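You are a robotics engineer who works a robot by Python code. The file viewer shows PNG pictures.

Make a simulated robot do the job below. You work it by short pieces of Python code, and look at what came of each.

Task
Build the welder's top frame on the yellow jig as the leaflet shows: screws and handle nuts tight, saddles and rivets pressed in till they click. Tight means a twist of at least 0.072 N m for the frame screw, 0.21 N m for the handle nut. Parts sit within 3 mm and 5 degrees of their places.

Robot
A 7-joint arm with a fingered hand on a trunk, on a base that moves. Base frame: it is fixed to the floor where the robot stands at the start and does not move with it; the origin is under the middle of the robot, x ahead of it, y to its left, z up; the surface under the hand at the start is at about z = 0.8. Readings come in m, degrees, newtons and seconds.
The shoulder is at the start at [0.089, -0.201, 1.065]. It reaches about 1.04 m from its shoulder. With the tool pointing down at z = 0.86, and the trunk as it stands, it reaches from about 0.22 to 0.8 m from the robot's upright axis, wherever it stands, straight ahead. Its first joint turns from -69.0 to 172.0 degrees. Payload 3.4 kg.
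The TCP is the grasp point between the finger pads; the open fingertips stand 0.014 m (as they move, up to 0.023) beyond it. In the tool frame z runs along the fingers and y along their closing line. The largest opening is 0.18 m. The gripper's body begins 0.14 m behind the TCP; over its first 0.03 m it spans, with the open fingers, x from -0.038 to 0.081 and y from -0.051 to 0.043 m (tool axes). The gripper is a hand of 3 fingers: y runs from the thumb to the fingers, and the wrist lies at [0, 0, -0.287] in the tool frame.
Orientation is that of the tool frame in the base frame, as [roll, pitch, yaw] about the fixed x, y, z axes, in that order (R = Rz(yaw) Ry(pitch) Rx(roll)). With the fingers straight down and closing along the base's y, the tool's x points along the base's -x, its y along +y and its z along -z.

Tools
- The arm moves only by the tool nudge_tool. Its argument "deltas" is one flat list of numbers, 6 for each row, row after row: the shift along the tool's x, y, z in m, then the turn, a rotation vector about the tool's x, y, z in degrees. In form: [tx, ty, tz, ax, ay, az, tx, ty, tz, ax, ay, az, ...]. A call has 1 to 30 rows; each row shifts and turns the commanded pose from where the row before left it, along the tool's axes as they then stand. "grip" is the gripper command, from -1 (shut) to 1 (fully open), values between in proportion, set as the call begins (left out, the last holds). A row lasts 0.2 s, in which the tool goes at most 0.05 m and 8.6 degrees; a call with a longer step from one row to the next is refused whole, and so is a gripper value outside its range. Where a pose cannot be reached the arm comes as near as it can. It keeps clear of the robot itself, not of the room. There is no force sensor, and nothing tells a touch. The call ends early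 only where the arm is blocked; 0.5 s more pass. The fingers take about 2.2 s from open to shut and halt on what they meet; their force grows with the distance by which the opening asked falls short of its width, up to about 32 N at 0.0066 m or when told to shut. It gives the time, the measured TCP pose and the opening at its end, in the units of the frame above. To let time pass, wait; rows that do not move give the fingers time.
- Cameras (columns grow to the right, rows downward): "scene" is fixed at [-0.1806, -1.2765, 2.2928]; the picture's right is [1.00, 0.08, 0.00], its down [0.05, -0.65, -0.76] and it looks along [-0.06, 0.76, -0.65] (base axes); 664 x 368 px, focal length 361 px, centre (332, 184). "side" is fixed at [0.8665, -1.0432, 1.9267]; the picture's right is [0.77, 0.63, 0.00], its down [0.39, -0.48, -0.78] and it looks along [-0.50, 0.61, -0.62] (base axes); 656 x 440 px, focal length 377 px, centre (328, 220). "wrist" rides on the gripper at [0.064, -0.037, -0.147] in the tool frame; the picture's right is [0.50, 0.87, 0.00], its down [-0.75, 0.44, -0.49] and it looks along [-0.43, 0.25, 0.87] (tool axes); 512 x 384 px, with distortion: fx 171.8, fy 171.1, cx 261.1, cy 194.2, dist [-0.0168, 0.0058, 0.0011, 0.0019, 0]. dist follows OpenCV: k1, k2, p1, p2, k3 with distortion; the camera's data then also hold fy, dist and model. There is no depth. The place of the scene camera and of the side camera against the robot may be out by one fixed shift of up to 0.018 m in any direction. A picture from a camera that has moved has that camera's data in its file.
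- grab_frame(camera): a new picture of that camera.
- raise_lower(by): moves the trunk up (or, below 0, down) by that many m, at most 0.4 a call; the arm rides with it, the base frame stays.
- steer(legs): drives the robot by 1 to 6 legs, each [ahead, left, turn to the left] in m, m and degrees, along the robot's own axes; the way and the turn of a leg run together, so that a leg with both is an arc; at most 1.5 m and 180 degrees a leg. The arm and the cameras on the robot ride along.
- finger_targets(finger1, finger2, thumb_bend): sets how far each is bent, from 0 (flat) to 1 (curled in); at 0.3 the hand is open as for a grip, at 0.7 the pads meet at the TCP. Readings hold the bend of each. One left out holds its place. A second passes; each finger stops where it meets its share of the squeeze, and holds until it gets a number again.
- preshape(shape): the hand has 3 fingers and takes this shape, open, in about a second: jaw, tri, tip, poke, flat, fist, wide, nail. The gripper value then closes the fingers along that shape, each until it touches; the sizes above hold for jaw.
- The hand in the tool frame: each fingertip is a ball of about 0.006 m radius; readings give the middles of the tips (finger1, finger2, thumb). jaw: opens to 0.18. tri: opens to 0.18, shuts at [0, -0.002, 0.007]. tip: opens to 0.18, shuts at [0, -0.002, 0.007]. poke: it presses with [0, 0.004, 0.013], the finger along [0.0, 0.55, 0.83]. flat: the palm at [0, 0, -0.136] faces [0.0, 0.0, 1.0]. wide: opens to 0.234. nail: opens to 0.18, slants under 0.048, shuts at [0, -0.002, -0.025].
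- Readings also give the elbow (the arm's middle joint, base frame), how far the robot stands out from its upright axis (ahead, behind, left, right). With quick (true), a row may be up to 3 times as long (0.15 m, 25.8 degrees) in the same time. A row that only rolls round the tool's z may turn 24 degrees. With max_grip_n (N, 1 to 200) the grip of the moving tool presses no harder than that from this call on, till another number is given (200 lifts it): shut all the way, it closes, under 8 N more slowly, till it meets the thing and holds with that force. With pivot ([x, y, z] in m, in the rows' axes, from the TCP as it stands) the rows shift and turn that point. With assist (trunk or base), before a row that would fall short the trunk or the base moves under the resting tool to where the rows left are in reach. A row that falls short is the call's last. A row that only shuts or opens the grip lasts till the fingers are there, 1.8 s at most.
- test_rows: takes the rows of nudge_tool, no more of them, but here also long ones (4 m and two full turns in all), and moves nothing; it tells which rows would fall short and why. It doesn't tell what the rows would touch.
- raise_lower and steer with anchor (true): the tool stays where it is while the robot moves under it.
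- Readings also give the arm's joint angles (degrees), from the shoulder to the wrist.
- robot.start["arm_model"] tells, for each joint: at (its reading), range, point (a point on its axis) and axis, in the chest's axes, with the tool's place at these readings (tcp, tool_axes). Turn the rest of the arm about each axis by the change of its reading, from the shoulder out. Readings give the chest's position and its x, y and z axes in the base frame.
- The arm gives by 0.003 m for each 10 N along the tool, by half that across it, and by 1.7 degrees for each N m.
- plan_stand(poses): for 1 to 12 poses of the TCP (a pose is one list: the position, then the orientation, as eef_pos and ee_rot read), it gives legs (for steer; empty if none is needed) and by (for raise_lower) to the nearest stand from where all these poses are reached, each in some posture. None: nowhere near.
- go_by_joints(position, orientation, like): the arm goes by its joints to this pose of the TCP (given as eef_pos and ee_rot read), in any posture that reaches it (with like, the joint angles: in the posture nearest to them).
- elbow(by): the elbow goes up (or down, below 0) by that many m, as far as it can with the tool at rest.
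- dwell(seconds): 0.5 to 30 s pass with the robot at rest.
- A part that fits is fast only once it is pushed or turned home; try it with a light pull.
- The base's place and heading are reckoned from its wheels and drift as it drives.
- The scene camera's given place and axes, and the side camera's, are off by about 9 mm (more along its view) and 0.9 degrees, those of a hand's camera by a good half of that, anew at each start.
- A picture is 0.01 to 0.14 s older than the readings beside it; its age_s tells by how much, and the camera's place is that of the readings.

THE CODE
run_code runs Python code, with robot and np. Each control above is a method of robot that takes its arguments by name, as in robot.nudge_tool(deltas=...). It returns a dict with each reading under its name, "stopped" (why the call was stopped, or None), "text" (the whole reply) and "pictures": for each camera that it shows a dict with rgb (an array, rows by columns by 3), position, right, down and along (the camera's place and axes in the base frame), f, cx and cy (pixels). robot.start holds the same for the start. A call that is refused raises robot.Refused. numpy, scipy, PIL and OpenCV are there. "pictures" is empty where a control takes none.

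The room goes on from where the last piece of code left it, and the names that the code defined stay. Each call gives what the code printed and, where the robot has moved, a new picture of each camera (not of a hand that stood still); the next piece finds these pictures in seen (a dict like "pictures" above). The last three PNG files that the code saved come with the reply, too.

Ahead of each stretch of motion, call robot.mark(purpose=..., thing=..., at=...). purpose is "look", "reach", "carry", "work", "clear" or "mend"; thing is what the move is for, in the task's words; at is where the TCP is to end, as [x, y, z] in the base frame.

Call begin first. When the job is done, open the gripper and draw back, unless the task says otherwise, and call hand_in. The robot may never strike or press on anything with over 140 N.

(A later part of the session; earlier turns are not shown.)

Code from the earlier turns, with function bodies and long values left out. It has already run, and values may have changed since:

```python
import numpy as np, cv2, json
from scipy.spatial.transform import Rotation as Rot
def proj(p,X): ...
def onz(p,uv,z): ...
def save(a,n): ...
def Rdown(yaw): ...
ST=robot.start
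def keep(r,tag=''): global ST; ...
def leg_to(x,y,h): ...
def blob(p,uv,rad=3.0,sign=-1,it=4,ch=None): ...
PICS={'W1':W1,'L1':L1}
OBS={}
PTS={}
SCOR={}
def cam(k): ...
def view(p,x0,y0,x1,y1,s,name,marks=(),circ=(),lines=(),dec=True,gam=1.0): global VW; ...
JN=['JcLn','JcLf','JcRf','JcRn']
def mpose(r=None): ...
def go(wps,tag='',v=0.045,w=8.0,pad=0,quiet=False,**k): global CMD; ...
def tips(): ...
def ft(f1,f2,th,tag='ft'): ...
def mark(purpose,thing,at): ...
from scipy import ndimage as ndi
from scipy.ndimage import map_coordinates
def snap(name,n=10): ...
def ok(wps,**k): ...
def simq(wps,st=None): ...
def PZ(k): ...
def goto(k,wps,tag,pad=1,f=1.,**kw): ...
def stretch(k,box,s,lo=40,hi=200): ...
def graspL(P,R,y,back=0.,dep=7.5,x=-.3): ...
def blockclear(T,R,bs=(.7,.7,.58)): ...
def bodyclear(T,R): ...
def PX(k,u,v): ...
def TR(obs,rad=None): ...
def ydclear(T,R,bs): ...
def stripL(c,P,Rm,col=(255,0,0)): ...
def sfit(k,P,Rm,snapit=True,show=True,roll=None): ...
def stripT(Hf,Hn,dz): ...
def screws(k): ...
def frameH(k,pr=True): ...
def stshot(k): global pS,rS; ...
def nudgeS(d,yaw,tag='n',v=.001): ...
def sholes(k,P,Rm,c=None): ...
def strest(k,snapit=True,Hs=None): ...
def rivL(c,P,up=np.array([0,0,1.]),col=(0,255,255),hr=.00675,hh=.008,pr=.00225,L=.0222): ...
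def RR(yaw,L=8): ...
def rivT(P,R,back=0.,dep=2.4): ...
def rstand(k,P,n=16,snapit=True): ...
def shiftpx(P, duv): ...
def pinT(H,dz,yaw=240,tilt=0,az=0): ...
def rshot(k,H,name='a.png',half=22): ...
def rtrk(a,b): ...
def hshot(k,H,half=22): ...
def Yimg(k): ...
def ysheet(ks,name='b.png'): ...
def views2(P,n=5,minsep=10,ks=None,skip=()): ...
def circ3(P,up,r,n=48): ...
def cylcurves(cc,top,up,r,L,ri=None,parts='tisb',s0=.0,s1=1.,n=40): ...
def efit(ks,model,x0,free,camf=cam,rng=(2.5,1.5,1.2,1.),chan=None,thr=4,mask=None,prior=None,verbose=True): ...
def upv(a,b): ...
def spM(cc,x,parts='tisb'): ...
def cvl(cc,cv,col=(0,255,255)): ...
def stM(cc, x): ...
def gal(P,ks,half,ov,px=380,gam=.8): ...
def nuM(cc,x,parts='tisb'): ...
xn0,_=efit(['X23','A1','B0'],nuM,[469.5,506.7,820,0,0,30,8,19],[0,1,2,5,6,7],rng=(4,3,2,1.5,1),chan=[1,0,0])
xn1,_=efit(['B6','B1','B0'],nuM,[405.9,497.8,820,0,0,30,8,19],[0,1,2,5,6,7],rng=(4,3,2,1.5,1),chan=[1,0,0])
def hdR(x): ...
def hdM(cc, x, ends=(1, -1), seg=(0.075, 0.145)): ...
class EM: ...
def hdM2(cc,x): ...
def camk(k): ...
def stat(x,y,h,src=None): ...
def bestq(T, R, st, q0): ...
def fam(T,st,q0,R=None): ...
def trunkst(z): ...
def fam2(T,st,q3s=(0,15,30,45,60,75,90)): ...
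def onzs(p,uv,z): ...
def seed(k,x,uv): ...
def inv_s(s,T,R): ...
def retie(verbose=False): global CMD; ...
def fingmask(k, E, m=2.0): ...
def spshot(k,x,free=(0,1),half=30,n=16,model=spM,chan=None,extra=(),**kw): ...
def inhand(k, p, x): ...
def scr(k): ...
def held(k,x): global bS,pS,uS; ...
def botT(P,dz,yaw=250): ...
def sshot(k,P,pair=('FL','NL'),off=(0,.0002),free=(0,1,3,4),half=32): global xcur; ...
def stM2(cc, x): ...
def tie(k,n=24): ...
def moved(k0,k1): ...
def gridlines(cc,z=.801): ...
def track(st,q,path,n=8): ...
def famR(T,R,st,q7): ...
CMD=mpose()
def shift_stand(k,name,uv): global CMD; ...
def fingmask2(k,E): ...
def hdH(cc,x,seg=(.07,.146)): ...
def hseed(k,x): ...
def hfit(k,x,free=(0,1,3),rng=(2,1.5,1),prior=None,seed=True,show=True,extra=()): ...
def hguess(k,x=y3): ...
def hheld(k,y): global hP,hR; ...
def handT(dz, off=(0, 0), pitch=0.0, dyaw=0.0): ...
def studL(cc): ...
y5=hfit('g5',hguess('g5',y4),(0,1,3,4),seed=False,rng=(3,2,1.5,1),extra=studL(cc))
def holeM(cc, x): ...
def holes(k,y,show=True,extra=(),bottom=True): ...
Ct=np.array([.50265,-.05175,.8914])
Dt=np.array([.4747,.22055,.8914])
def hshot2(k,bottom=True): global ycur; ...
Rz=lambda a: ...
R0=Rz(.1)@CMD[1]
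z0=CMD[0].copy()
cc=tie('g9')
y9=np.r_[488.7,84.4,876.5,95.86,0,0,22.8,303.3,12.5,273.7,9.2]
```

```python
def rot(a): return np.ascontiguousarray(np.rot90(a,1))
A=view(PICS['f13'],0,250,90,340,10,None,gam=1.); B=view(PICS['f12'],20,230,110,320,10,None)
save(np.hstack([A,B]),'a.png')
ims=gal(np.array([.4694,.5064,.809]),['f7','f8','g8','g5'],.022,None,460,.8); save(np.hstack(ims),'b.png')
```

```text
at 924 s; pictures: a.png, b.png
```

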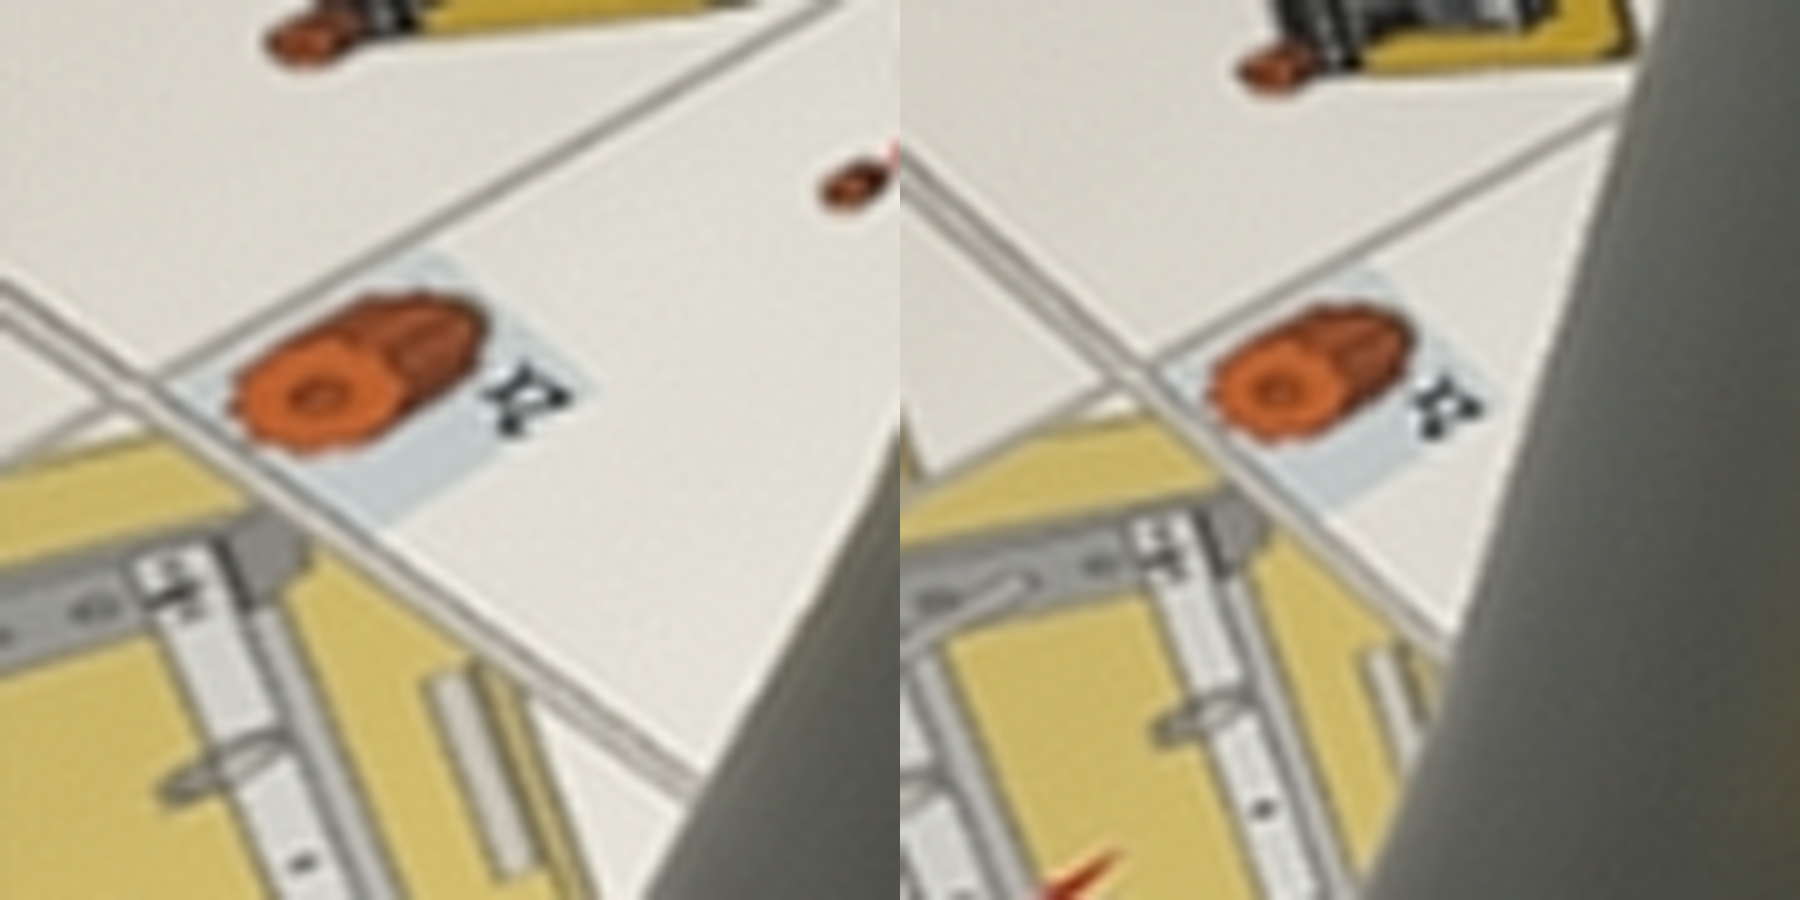

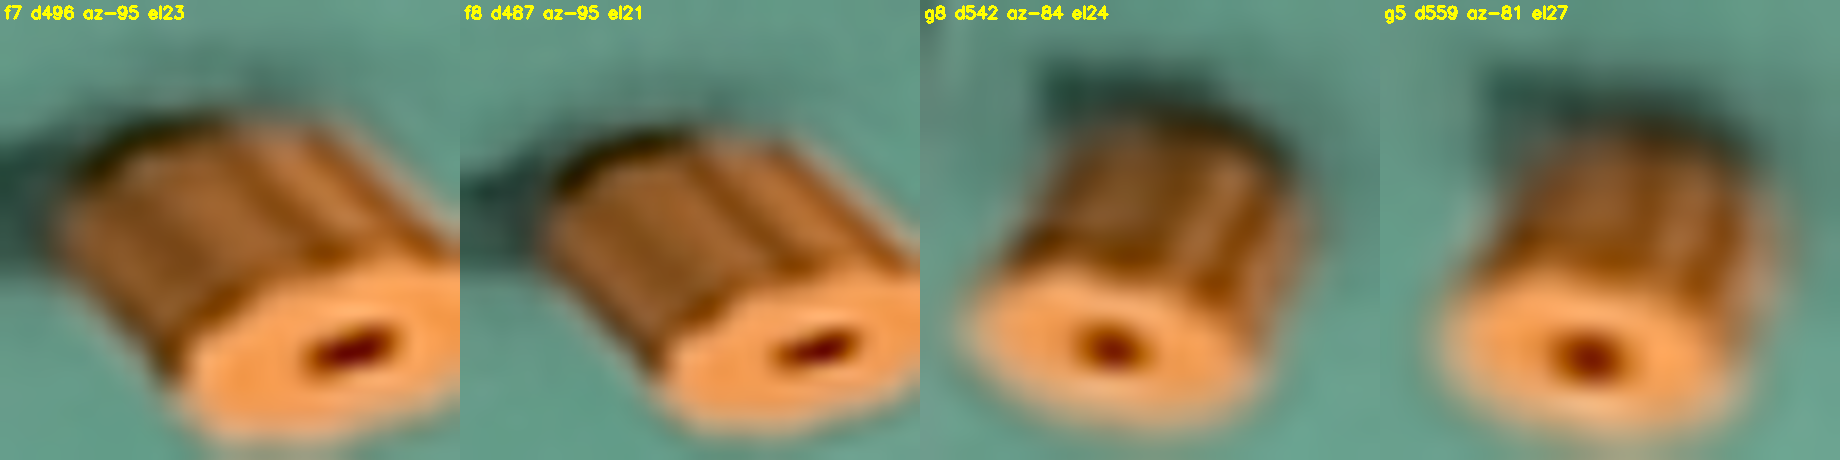

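```python
xn0=np.r_[469.43,506.39,819.8,0,0,28.3,7.7,13.6]; xn1=np.r_[405.63,498.26,819.8,0,0,28.3,7.7,13.6]
mark('reach','handle nut',xn1[:3]*1e-3)
leg=leg_to(-.25,.355,51); print(leg)
r=keep(robot.steer(legs=[leg]),'standE'); print(r['time'],r['stopped'],r['robot x, y, heading'],r['eef_pos'],r['ee_rot'],r['joint angles'])
CUR='E'; SCOR['E']=SCOR['C'].copy(); CMD=mpose(); snap('h0',24)
cc=cam('h0'); view(PICS['h0'],0,0,512,384,3,'a.png',marks=[(proj(cc,PTS[n]),(255,0,0)) for n in JN[:2]+['N0','N1']]); pass
```

```text
[0.07305695000116877, 0.3441458289928573, 0.7000000000000028]
927.0 None [-0.2523, 0.358, 50.9] [0.3079, 0.4085, 0.9304] [179.9, 0.0, -91.9] [-27.4, 94.3, 31.4, 113.8, -86.8, 88.8, 78.8]
at 927 s; pictures: scene, wrist, side, a.png
```

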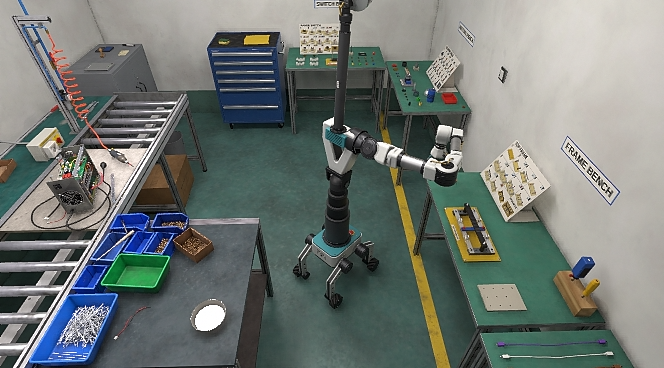

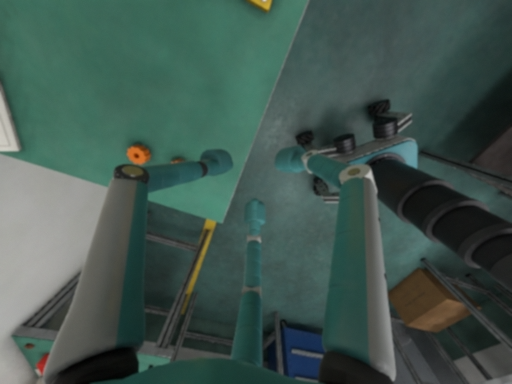

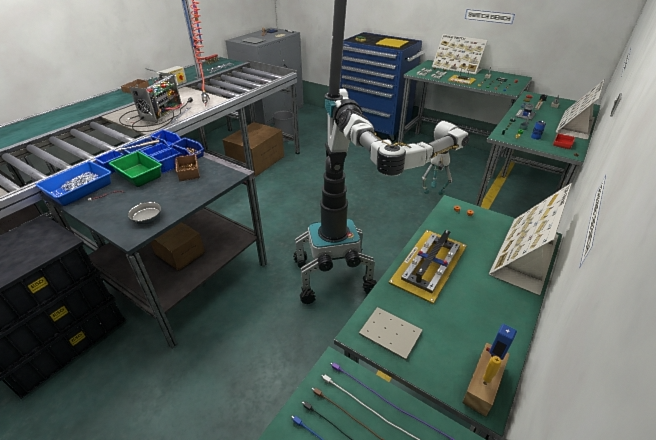

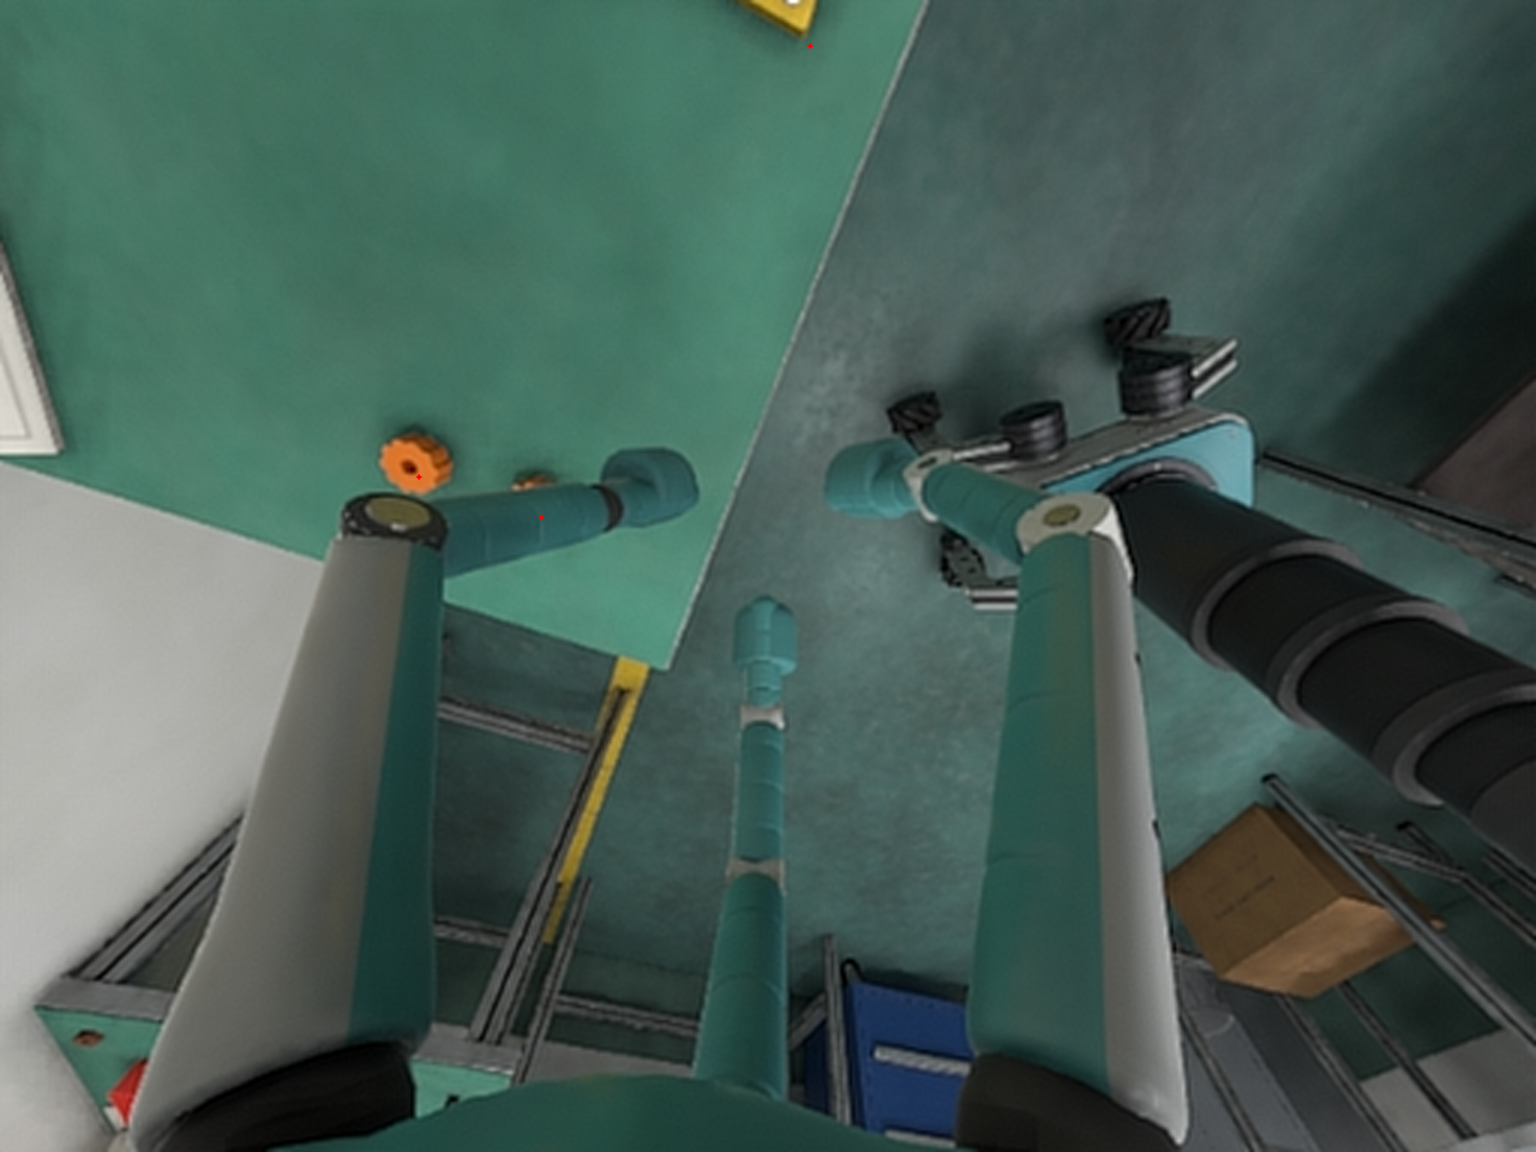

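```python
shift_stand('h0','N0',VW(409,467))
cc=cam('h0'); b0_,_=efit(['h0'],nuM,xn0,[0,1],rng=(2,1.5,1),chan=[1,0,0]); OBS[('h0','N0')]=(proj(cc,np.r_[b0_[:2]*1e-3,PTS['N0'][2]]),.4); OBS[('h0','JcLn')]=(VW(803,32),1.0)
retie(['h0'])
def yawp(P,ya,yb,n=4): return [(P,Rdown(y)) for y in np.linspace(ya,yb,n+1)[1:]]
P1=xn1[:3]*1e-3; P0=xn0[:3]*1e-3; Dw=Dt+[0,0,.02]; Cw=Ct+[0,0,.02]
wps=[(P1+[0,0,.022],Rdown(355)),(P1,Rdown(355)),(P1+[0,0,.05],Rdown(370)),(Dt+[0,0,.035],Rdown(455)),(Dw,Rdown(455))]+yawp(Dw,455,145,3)
simq(wps); print(ok(wps[:5]))
```

```text
shift [-5.3126127   2.98974492  0.        ]
[469.64 506.62 819.8    0.     0.    28.3    7.7   13.6 ] sd [0.11 0.12] n 97 med 0.19
HE [ 0.97  9.33 -4.87] [ 0.273 -0.259  0.047] cost 801.9 3438 ('E', [-0.0, 3.0, 0.1], [0.0, 0.0, 0.44])
h0 n 2 rms 0.05 d [-0.  0.  0.] [ 0. -0.  0.] sd [0.6 0.6 0.6] [] lines []
[406 498 842] [-57 117  37  87 -74  65 -20] e 0.0000 elbow [0.3  0.19 1.27] min z 1.24 wrist [0.41 0.5  1.13]
[406 498 820] [-60 118  36  86 -74  62 -20] e 0.0000 elbow [0.3  0.2  1.27] min z 1.27 wrist [0.41 0.5  1.11]
[406 498 870] [-54 116  38  88 -75  69 -35] e 0.0000 elbow [0.3  0.18 1.28] min z 1.27 wrist [0.41 0.5  1.16]
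[475 221 926] [ -37   76   56   85 -102  103 -151] e 0.0000 elbow [ 0.21 -0.    1.14] min z 1.14 wrist [0.47 0.22 1.21]
[475 221 911] [ -38   76   54   85 -102  101 -151] e 0.0000 elbow [ 0.2  -0.    1.14] min z 1.14 wrist [0.47 0.22 1.2 ]
[475 221 911] [ -33   75   52   85 -104  103  -48] e 0.0000 elbow [ 0.2  -0.    1.13] min z 1.13 wrist [0.47 0.22 1.2 ]
[475 221 911] [ -26   73   48   85 -107  105   54] e 0.0000 elbow [0.2  0.   1.11] min z 1.11 wrist [0.47 0.22 1.2 ]
[475 221 911] [ -16   70   44   85 -113  110  156] e 0.0000 elbow [0.2  0.02 1.09] min z 1.09 wrist [0.47 0.22 1.2 ]
True
at 927 s; pictures: scene, wrist, side
```

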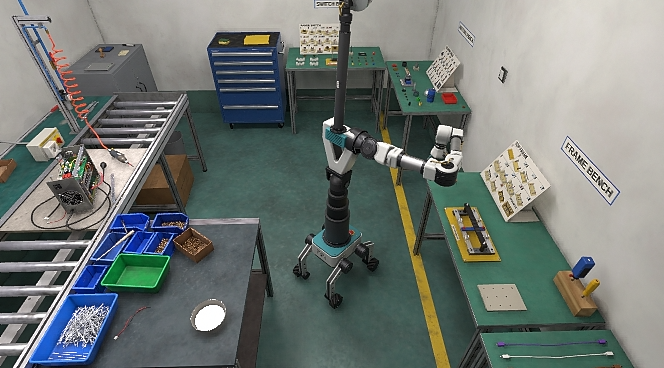

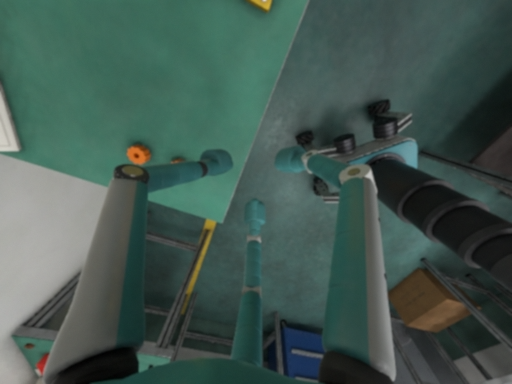

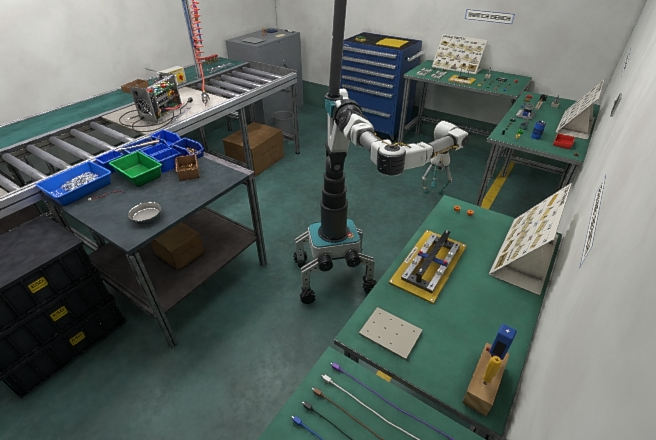

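```python
Rn=Rdown(355)
go([(P1+[-.01,-.008,.05],Rdown(338),.04,8.4),(P1+[0,0,.022],Rn,.02,8.4)],'tonut',pad=1,max_grip_n=12)
x1=spshot('h1',xn1,model=nuM,chan=[1,0,0])
```

```text
t 929.9 pos [405.2 499.9 841.6] w 0.0473 q [-54 118  32  88 -73  63 -20] err [-0.4  1.7 -0.2] [ 0.1  -0.01  0.24]
[404.37 498.51 819.8    0.     0.    28.3    7.7   13.6 ] sd [0.1  0.09] n 80 med 0.29
h1 t 929.9 top in tool [-1.4  1.1 22.2] top-TCP [ -1.5  -1.  -22.2] pose-cmd [0.2 1.2 0.2] [[26.7, 14.8, 7.2], [-26.5, 14.4, 7.2], [0.1, -29.5, 7.1]]
at 930 s; pictures: scene, wrist, side, a.png
```

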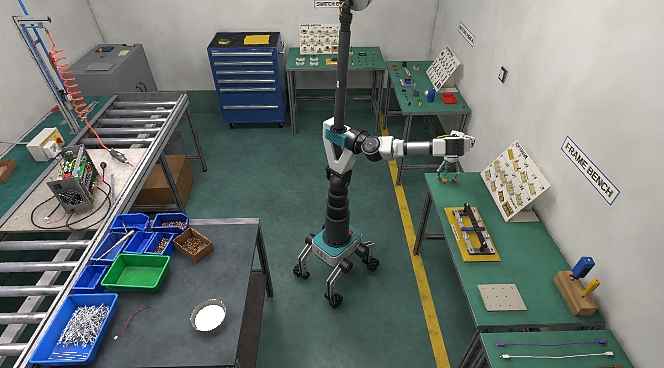

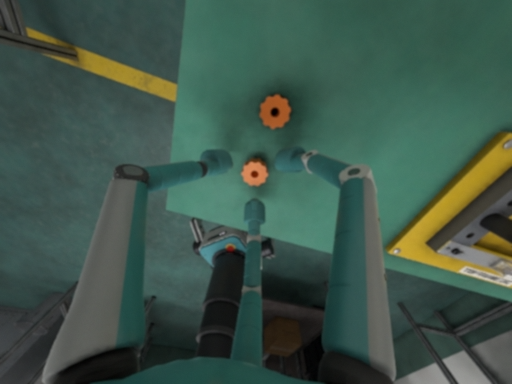

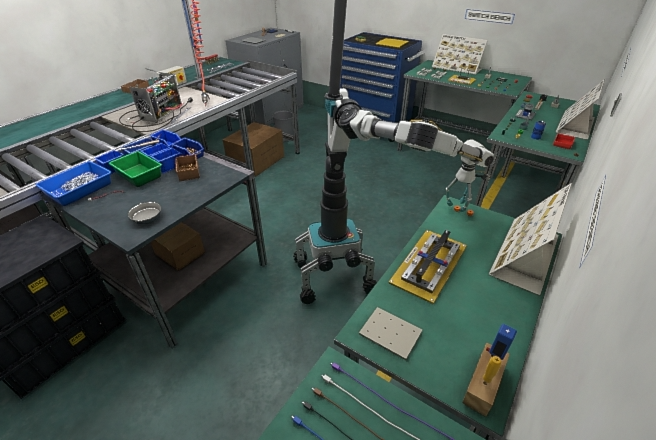

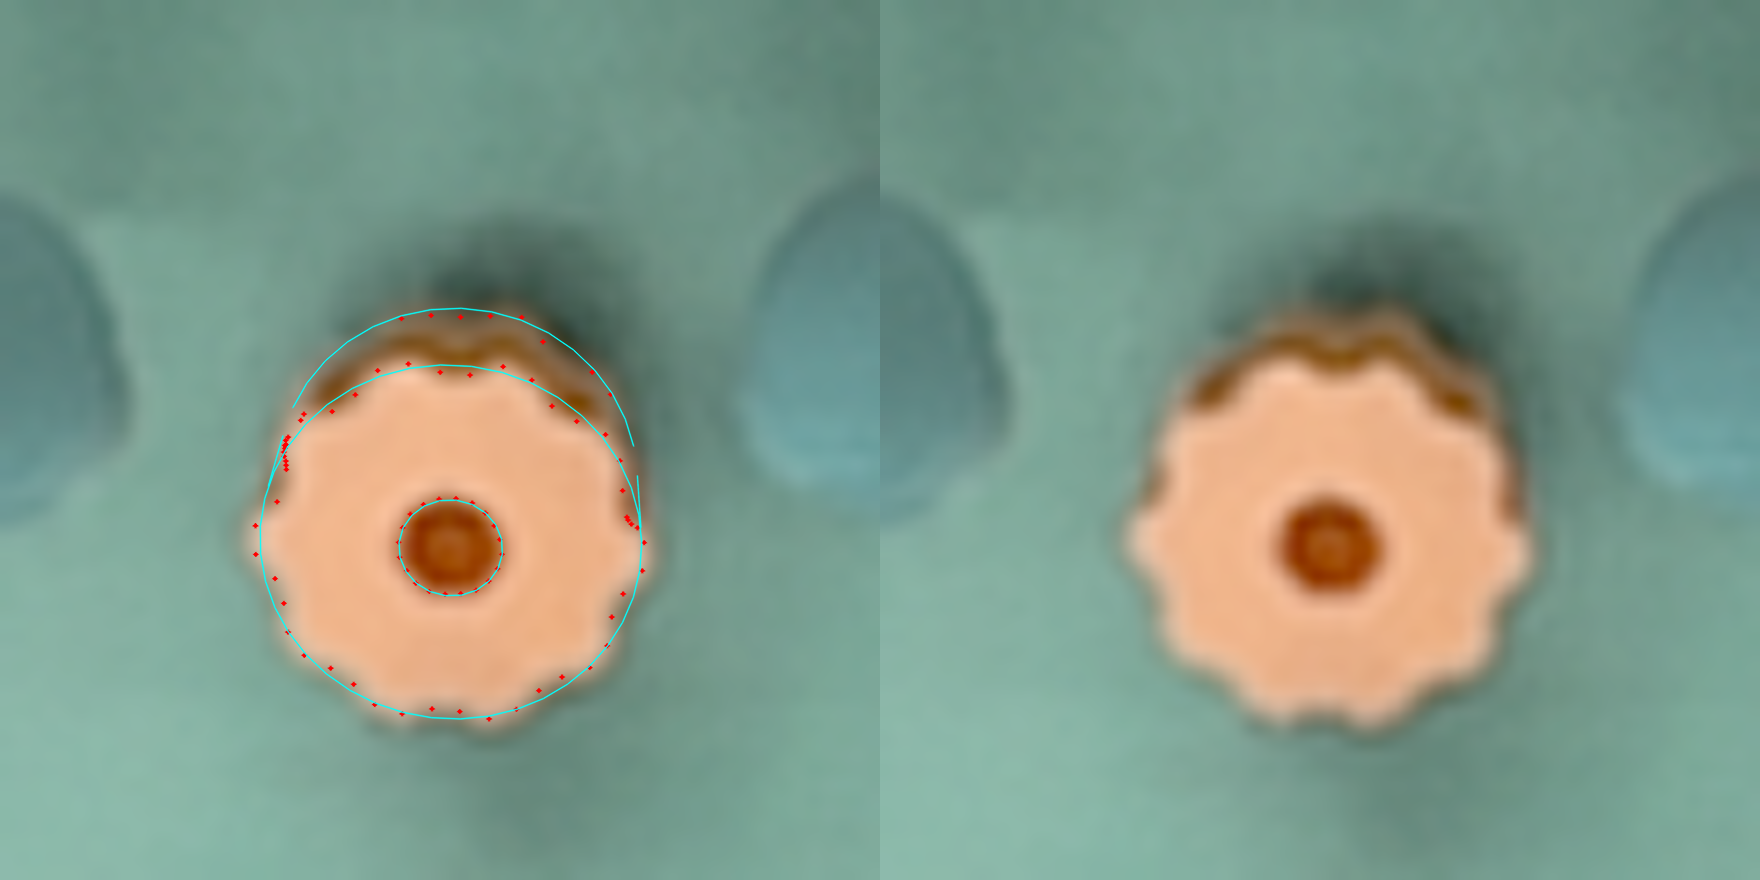

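```python
def nuL(cc,x,side=True):
    # x,y,z,tiltx,tilty,Dmean,Dhole,L,phase,amp
    P=x[:3]*1e-3; up=upv(x[3],x[4]); Q=Rot.from_rotvec(np.cross([0,0,1.],up)).as_matrix(); t=np.linspace(0,2*np.pi,120,endpoint=False)
    def prof(t): r=(x[5]/2+x[9]*np.cos(10*(t-np.radians(x[8]))))*1e-3; n=np.c_[np.cos(t),np.sin(t),0*t]@Q.T; return n*r[:,None],n
    p,n=prof(t); o=[('t',P+p,n),('i',*circ3(P,up,x[6]/2e3,40))]
    if side:
        v=cc['position']-P; p,n=prof(np.arctan2(v[1],v[0])+np.linspace(-.7,.7,28)); o.append(('b',P+p-up*x[7]*1e-3,n))
    return o
def nuT(cc,x): return nuL(cc,x,False)
def lobephase(k,P,up=np.array([0,0,1.]),r=.0141,mask=True):
    cc=cam(k); t=np.radians(np.arange(0,360,1.5)); Q=Rot.from_rotvec(np.cross([0,0,1.],up)).as_matrix(); uv=proj(cc,P+(np.c_[np.cos(t),np.sin(t),0*t]*r)@Q.T)
    v=map_coordinates(PICS[k]['f32'][...,0],[uv[:,1],uv[:,0]],order=3); v=v-ndi.uniform_filter1d(v,24,mode='wrap'); z=(v*np.exp(10j*t)).mean(); return np.degrees(np.angle(z))/10,abs(z)
RCH=[1,0,0]
ph=lobephase('h1',x1[:3]*1e-3); print(ph)
xa,_=efit(['h1'],nuL,np.r_[x1,ph[0],.6],[0,1,5,6,7,8,9],rng=(1.5,1.2,1),chan=RCH)
xb0,_=efit(['h1'],nuT,np.r_[xn0,lobephase('h1',P0)[0],.6],[0,1,5,6,8,9],rng=(2,1.5,1.2,1),chan=RCH)
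cc=cam('h1'); view(PICS['h1'],225,85,305,195,9,'a.png',lines=cvl(cc,nuL(cc,xa))+cvl(cc,nuT(cc,xb0))); pass
```

```text
(np.float64(4.325089549554121), np.float64(12.381300713081595))
[404.41 498.6  819.8    0.     0.    27.78   7.68  13.11   4.5    0.6 ] sd [0.04 0.04 0.07 0.11 0.37 0.48 0.05] n 182 med 0.09
[468.28 506.61 819.8    0.     0.    27.66   7.26  13.6   17.96   0.66] sd [0.03 0.04 0.06 0.11 0.37 0.04] n 160 med 0.1
at 930 s; pictures: a.png
```

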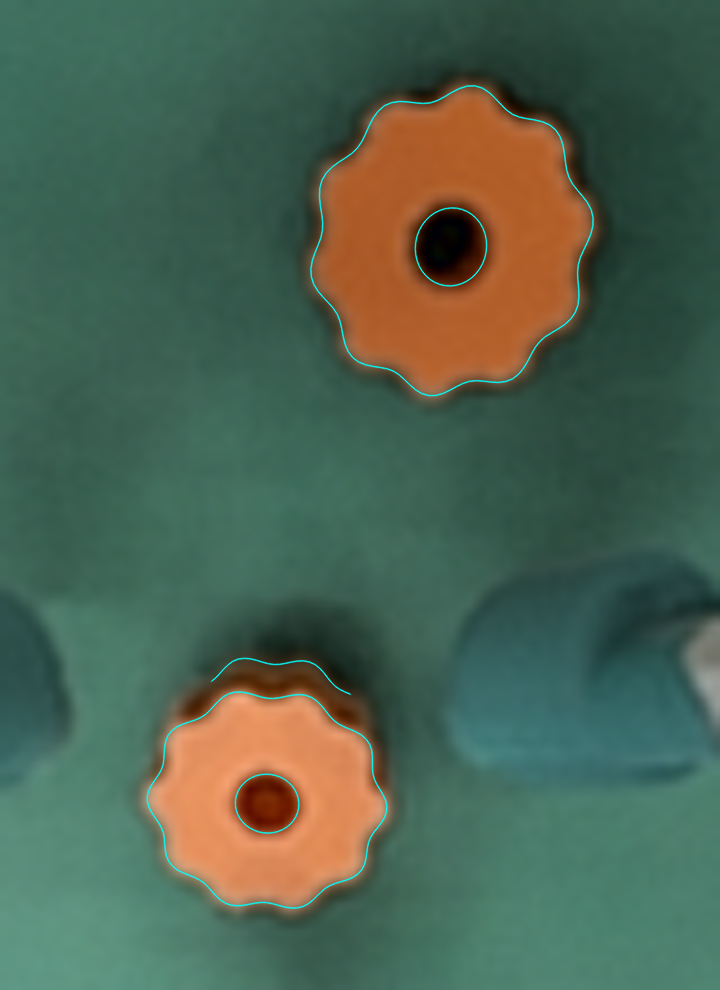

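```python
xa[7]=13.4; Pn=xa[:3]*1e-3
goto('h1',[(Pn+[0,0,.006],Rn,.009),(Pn+[0,0,-.0005],Rn,.007)],'tonut',pad=0)
ft(.662,.662,.662)
def fingmask3(k,E):
    im=PICS[k]['f32']; t=(im[...,2]-im[...,0]>14)&(im[...,1]-im[...,2]<9)&(im[...,1]-im[...,0]>16); return np.ones(len(E),bool)
def nfit(k,x,free=(0,1,8),model=nuT,half=30,extra=(),show=True,rng=(2,1.5,1.2,1)):
    cc=cam(k); x=np.array(x,float); u=proj(cc,x[:3]*1e-3); ub=blob(PICS[k],u,6,-1,ch=[0,1,0])
    if np.linalg.norm(ub-u)<4: x[:2]=onz(cc,ub,x[2]*1e-3)[:2]*1e3
    x[8]=lobephase(k,x[:3]*1e-3,upv(x[3],x[4]))[0]
    x,ob_=efit([k],model,x,list(free),rng=rng,chan=RCH,verbose=False); T,R=PZ(k); yaw=np.degrees(np.arctan2(R[1,0],R[0,0]))
    print(k,'t',ST['time'],'nut',np.round(x[:5],2),'phase %.1f'%(x[8]%36),'rel. to hand %.1f'%((x[8]-yaw)%36),'in tool',np.round(R.T@(x[:3]*1e-3-T)*1e3,1),'TCP z %.1f'%(T[2]*1e3),'pose-cmd',np.round((T-CMD[0])*1e3,1),tips())
    if show:
        box=(int(u[0])-half,int(u[1])-half-4,int(u[0])+half,int(u[1])+half-4)
        save(np.hstack([view(PICS[k],*box,440/half,None,gam=.8,lines=cvl(cc,model(cc,x))+list(extra)),view(PICS[k],*box,440/half,None,gam=.8)]),'a.png')
    return x
snap('h2',16); x2=nfit('h2',xa,model=nuL)
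```

```text
t 931.4 pos [405.  499.3 819.5] w 0.0473 q [-54 120  28  87 -70  58 -20] err [0.8 1.9 0.4] [-0.18  0.08  0.01]
t 932.8 None w 0.0149 bend [0.64, 0.65, 0.66] tips [[16.3, 9.7, 8.8], [-16.7, 9.0, 7.8], [-0.1, -16.5, 7.7]] err [0.8 2.2 0.9]
h2 t 932.8 nut [404.35 497.02 819.8    0.     0.  ] phase 6.3 rel. to hand 11.5 in tool [0.1 2.4 0.2] TCP z 820.0 pose-cmd [0.3 2.  0.9] [[16.3, 9.7, 8.8], [-16.7, 9.0, 7.8], [-0.1, -16.5, 7.7]]
at 933 s; pictures: scene, wrist, side, a.png
```

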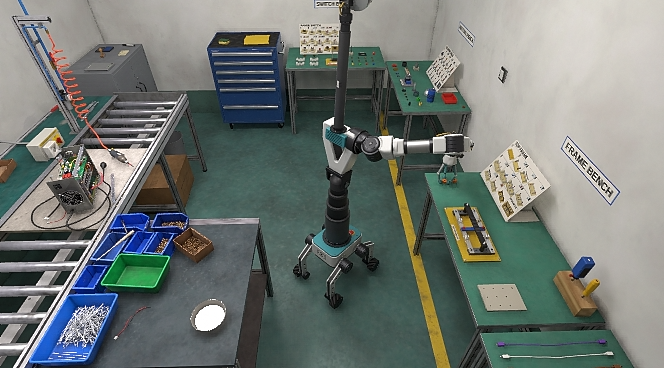

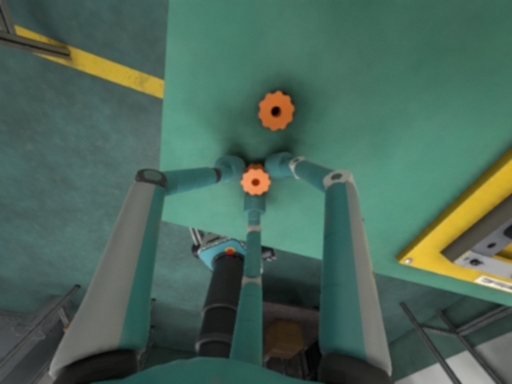

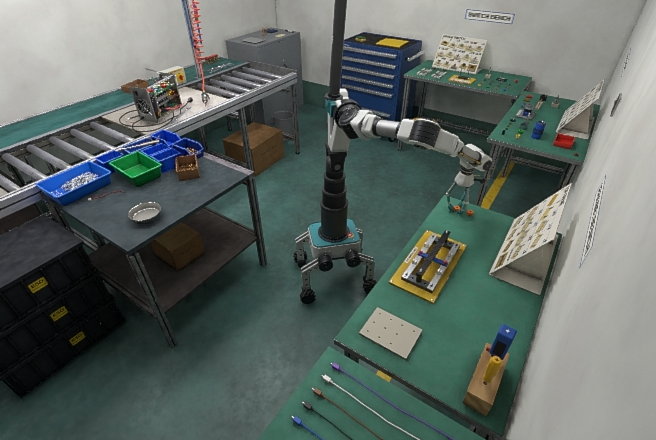

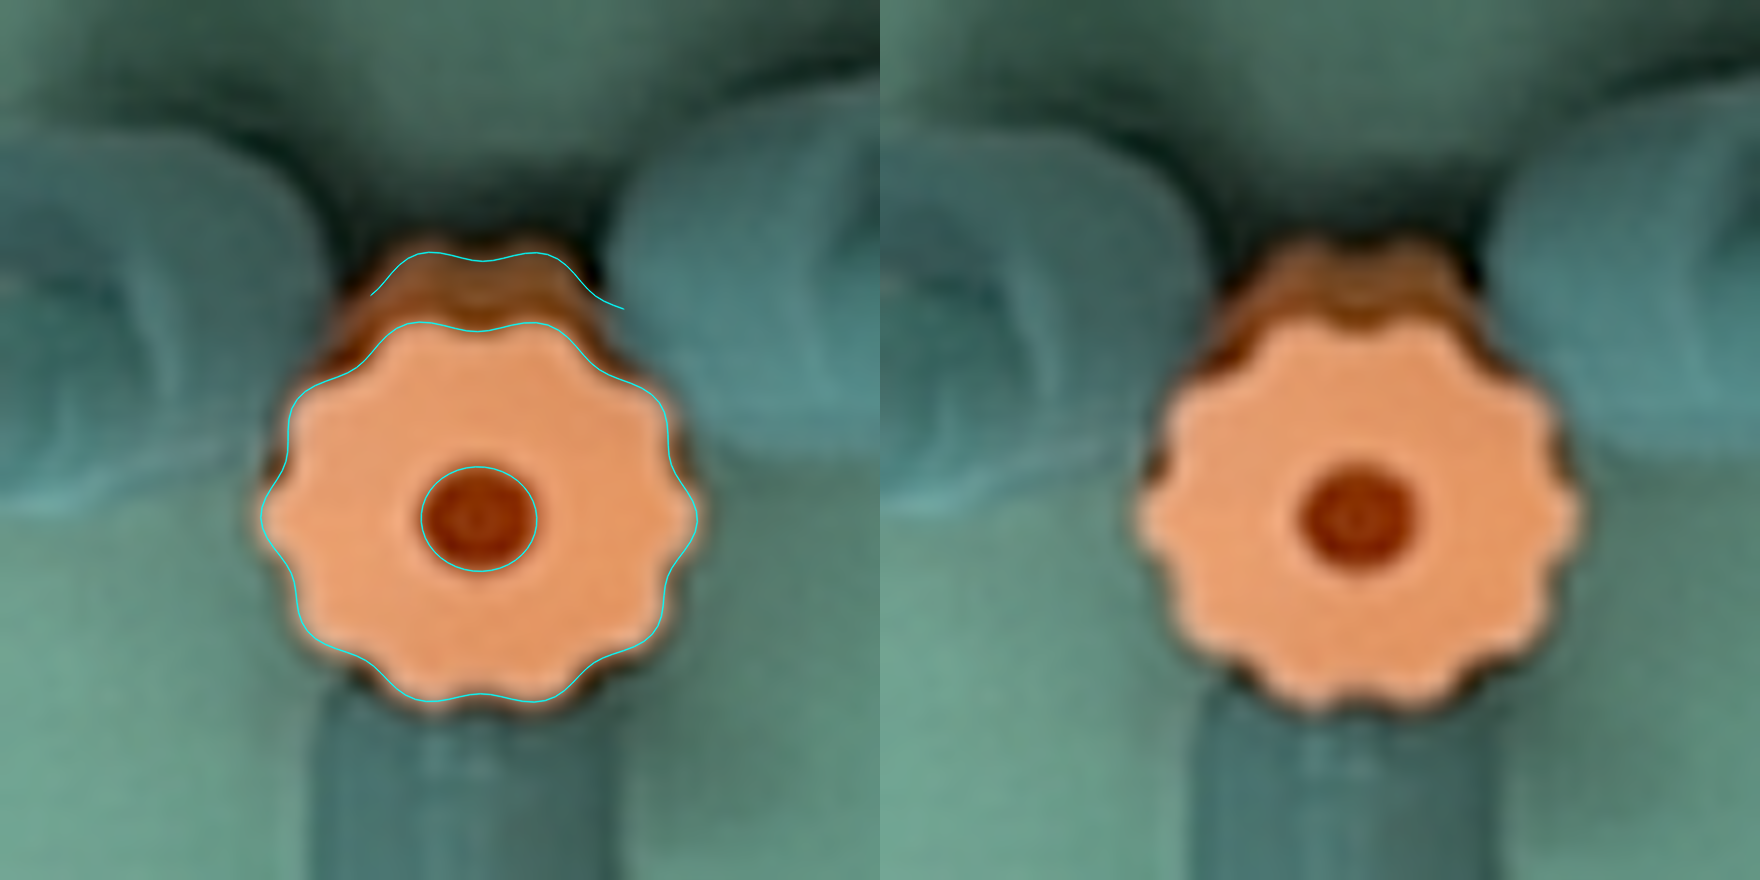

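```python
T,R=PZ('h2'); pN=R.T@(x2[:3]*1e-3-T); uN=np.array([0,0,-1.]); HN=.0188
def nutT(P,dz,yaw):
    R=Rdown(yaw); v=R@uN; R=Rot.from_rotvec(np.cross(v,[0,0,1])).as_matrix()@R
    return P+[0,0,dz*1e-3+HN]-R@pN,R
Tt,Rt=nutT(Dt,8,462)
mark('carry','handle nut',nutT(Dt,0,462)[0])
wps=[(CMD[0]+[0,0,.012],Rn,.012),(CMD[0]+[.008,-.04,.065],Rdown(378),.03,8.4),(Tt+[-.008,.04,.012],Rdown(445),.04,8.4),(Tt,Rt,.02,8.4)]
print(ok(wps)); go(wps,'cnut',pad=1)
cc=tie('h3')
def nguess(k,x):
    T,R=PZ(k); y=np.array(x,float); y[:3]=(T+R@pN)*1e3; u=R@uN; y[3:5]=np.degrees(np.arctan(u[:2]/u[2])); return y
def hdL(cc):
    P=(Ct+Dt)/2*[1,1,0]+[0,0,.8765]; a=(Dt-Ct)/np.linalg.norm(Dt-Ct); b=np.cross([0,0,1],a); Q=[P+a*.1516*i+b*.0118*j for i,j in((1,1),(1,-1),(-1,-1),(-1,1),(1,1))]
    return [(proj(cc,np.vstack([np.linspace(Q[i],Q[i+1],60) for i in range(4)])),(0,255,0))]
x3=nfit('h3',nguess('h3',x2),(0,1,3,4,8),nuL,half=40,extra=studL(cc)+hdL(cc)); s=scr('h3'); print({n:np.round(s[n][:2]*1e3,1) for n in s})
```

```text
True
t 936.4 pos [474.1 221.2 919.6] w 0.0148 q [ -31   74   53   86 -105  106 -158] err [1.7 1.2 1.2] [-0.12  0.08  0.14]
h3 t 936.4 JcLn-JcLf:70 JcLf-JcRf:46 JcRf-JcRn:16 JcRn-JcLn:25  pose [475.  221.1 919.2] pose-cmd [2.1 1.4 1.1] [[16.3, 9.7, 8.8], [-15.6, 10.2, 7.7], [-0.1, -14.5, 7.3]]
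h3 t 936.4 nut [478.21 221.89 919.     4.65   1.16] phase 4.9 rel. to hand 10.7 in tool [0.1 3.4 0.2] TCP z 919.2 pose-cmd [2.1 1.4 1.1] [[16.3, 9.7, 8.8], [-15.6, 10.2, 7.7], [-0.1, -14.5, 7.3]]
{'FR': array([554.4, -46.4]), 'NL': array([423.6, 215. ])}
at 936 s; pictures: scene, wrist, side, a.png
```

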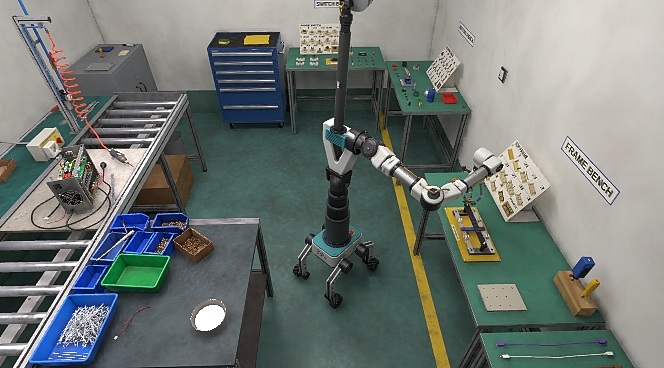

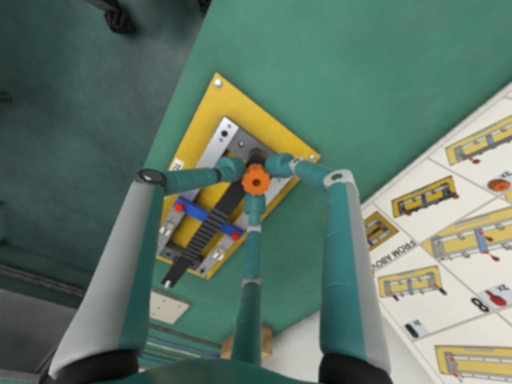

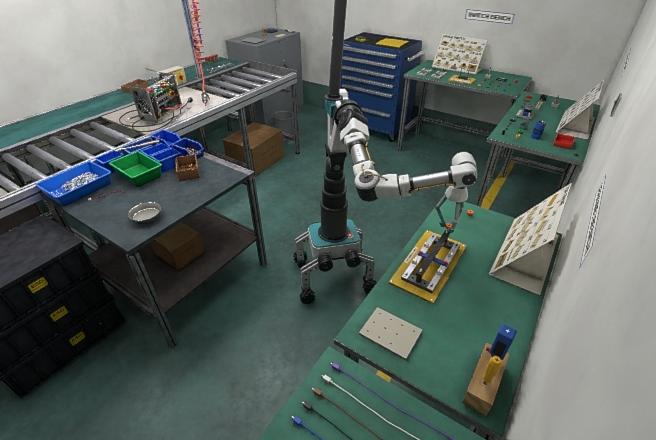

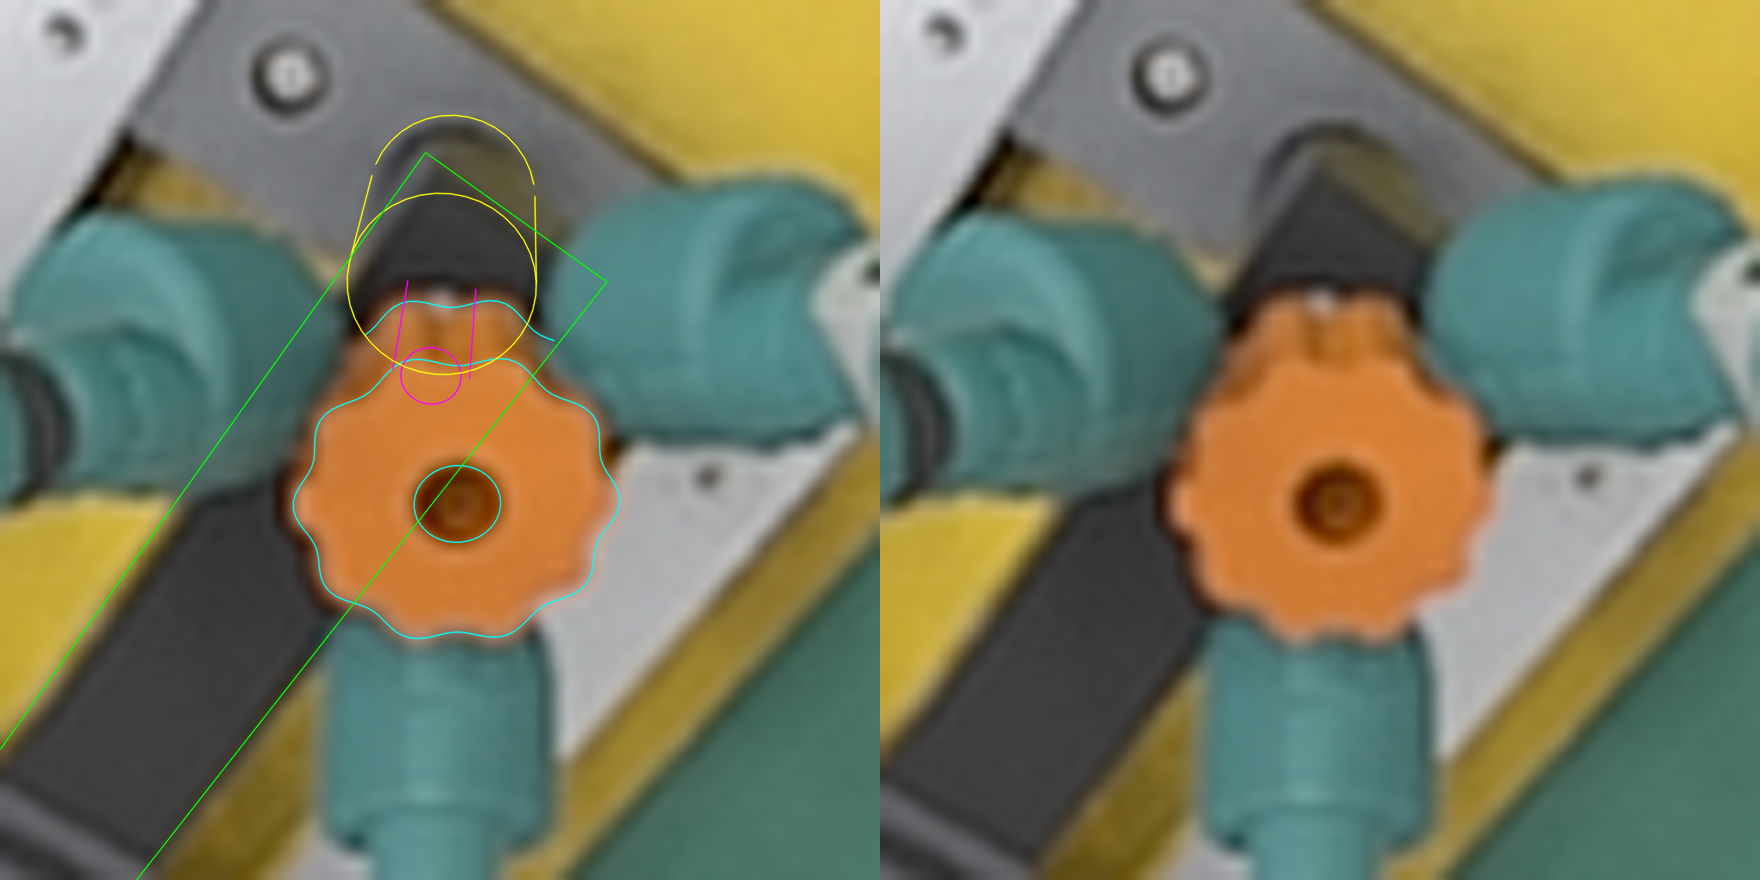

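```python
def nheld(k,x):
    global pN,uN
    T,R=PZ(k); pN=R.T@(x[:3]*1e-3-T); uN=R.T@upv(x[3],x[4])
x3b=x3.copy(); x3b[3:5]*=.9; nheld('h3',x3b)
goto('h3',[nutT(Dt,3.,462)+(.003,2.5)],'cnut',pad=1)
def nshot(k,P,free=(0,1,3,4,8)):
    global xcur
    cc=tie(k); x=nfit(k,nguess(k,x2),free,nuL,half=36,extra=studL(cc)+hdL(cc)); xcur=x; s=scr(k)
    print('bore minus stud',np.round(x[:3]-upv(x[3],x[4])*18.8-P*1e3,2),'top minus stud',np.round(x[:2]-P[:2]*1e3,2),'q',ST['joint angles'],{n:np.round(s[n][:2]*1e3,1) for n in s})
nshot('h4',Dt)
```

```text
t 937.5 pos [470.8 221.4 912.4] w 0.0148 q [ -36   70   58   92 -107  103 -156] err [1.5 3.  0.4] [ 0.11 -0.18  0.31]
h4 t 937.5 JcLn-JcLf:70 JcLf-JcRf:38 JcRf-JcRn:10 JcRn-JcLn:25  pose [470.7 220.  913.2] pose-cmd [1.3 2.  1.1] [[16.3, 9.7, 8.8], [-15.6, 10.2, 7.7], [-0.1, -14.5, 7.3]]
h4 t 937.5 nut [473.94 220.83 913.29   0.46  -0.09] phase 5.0 rel. to hand 10.8 in tool [0.1 3.4 0.2] TCP z 913.2 pose-cmd [1.3 2.  1.1] [[16.3, 9.7, 8.8], [-15.6, 10.2, 7.7], [-0.1, -14.5, 7.3]]
bore minus stud [-0.91  0.31  3.09] top minus stud [-0.76  0.28] q [-35.5, 70.3, 58.0, 92.1, -107.3, 102.7, -156.5] {'FR': array([553.9, -45.7]), 'NL': array([423.5, 215.1])}
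at 938 s; pictures: scene, wrist, side, a.png
```

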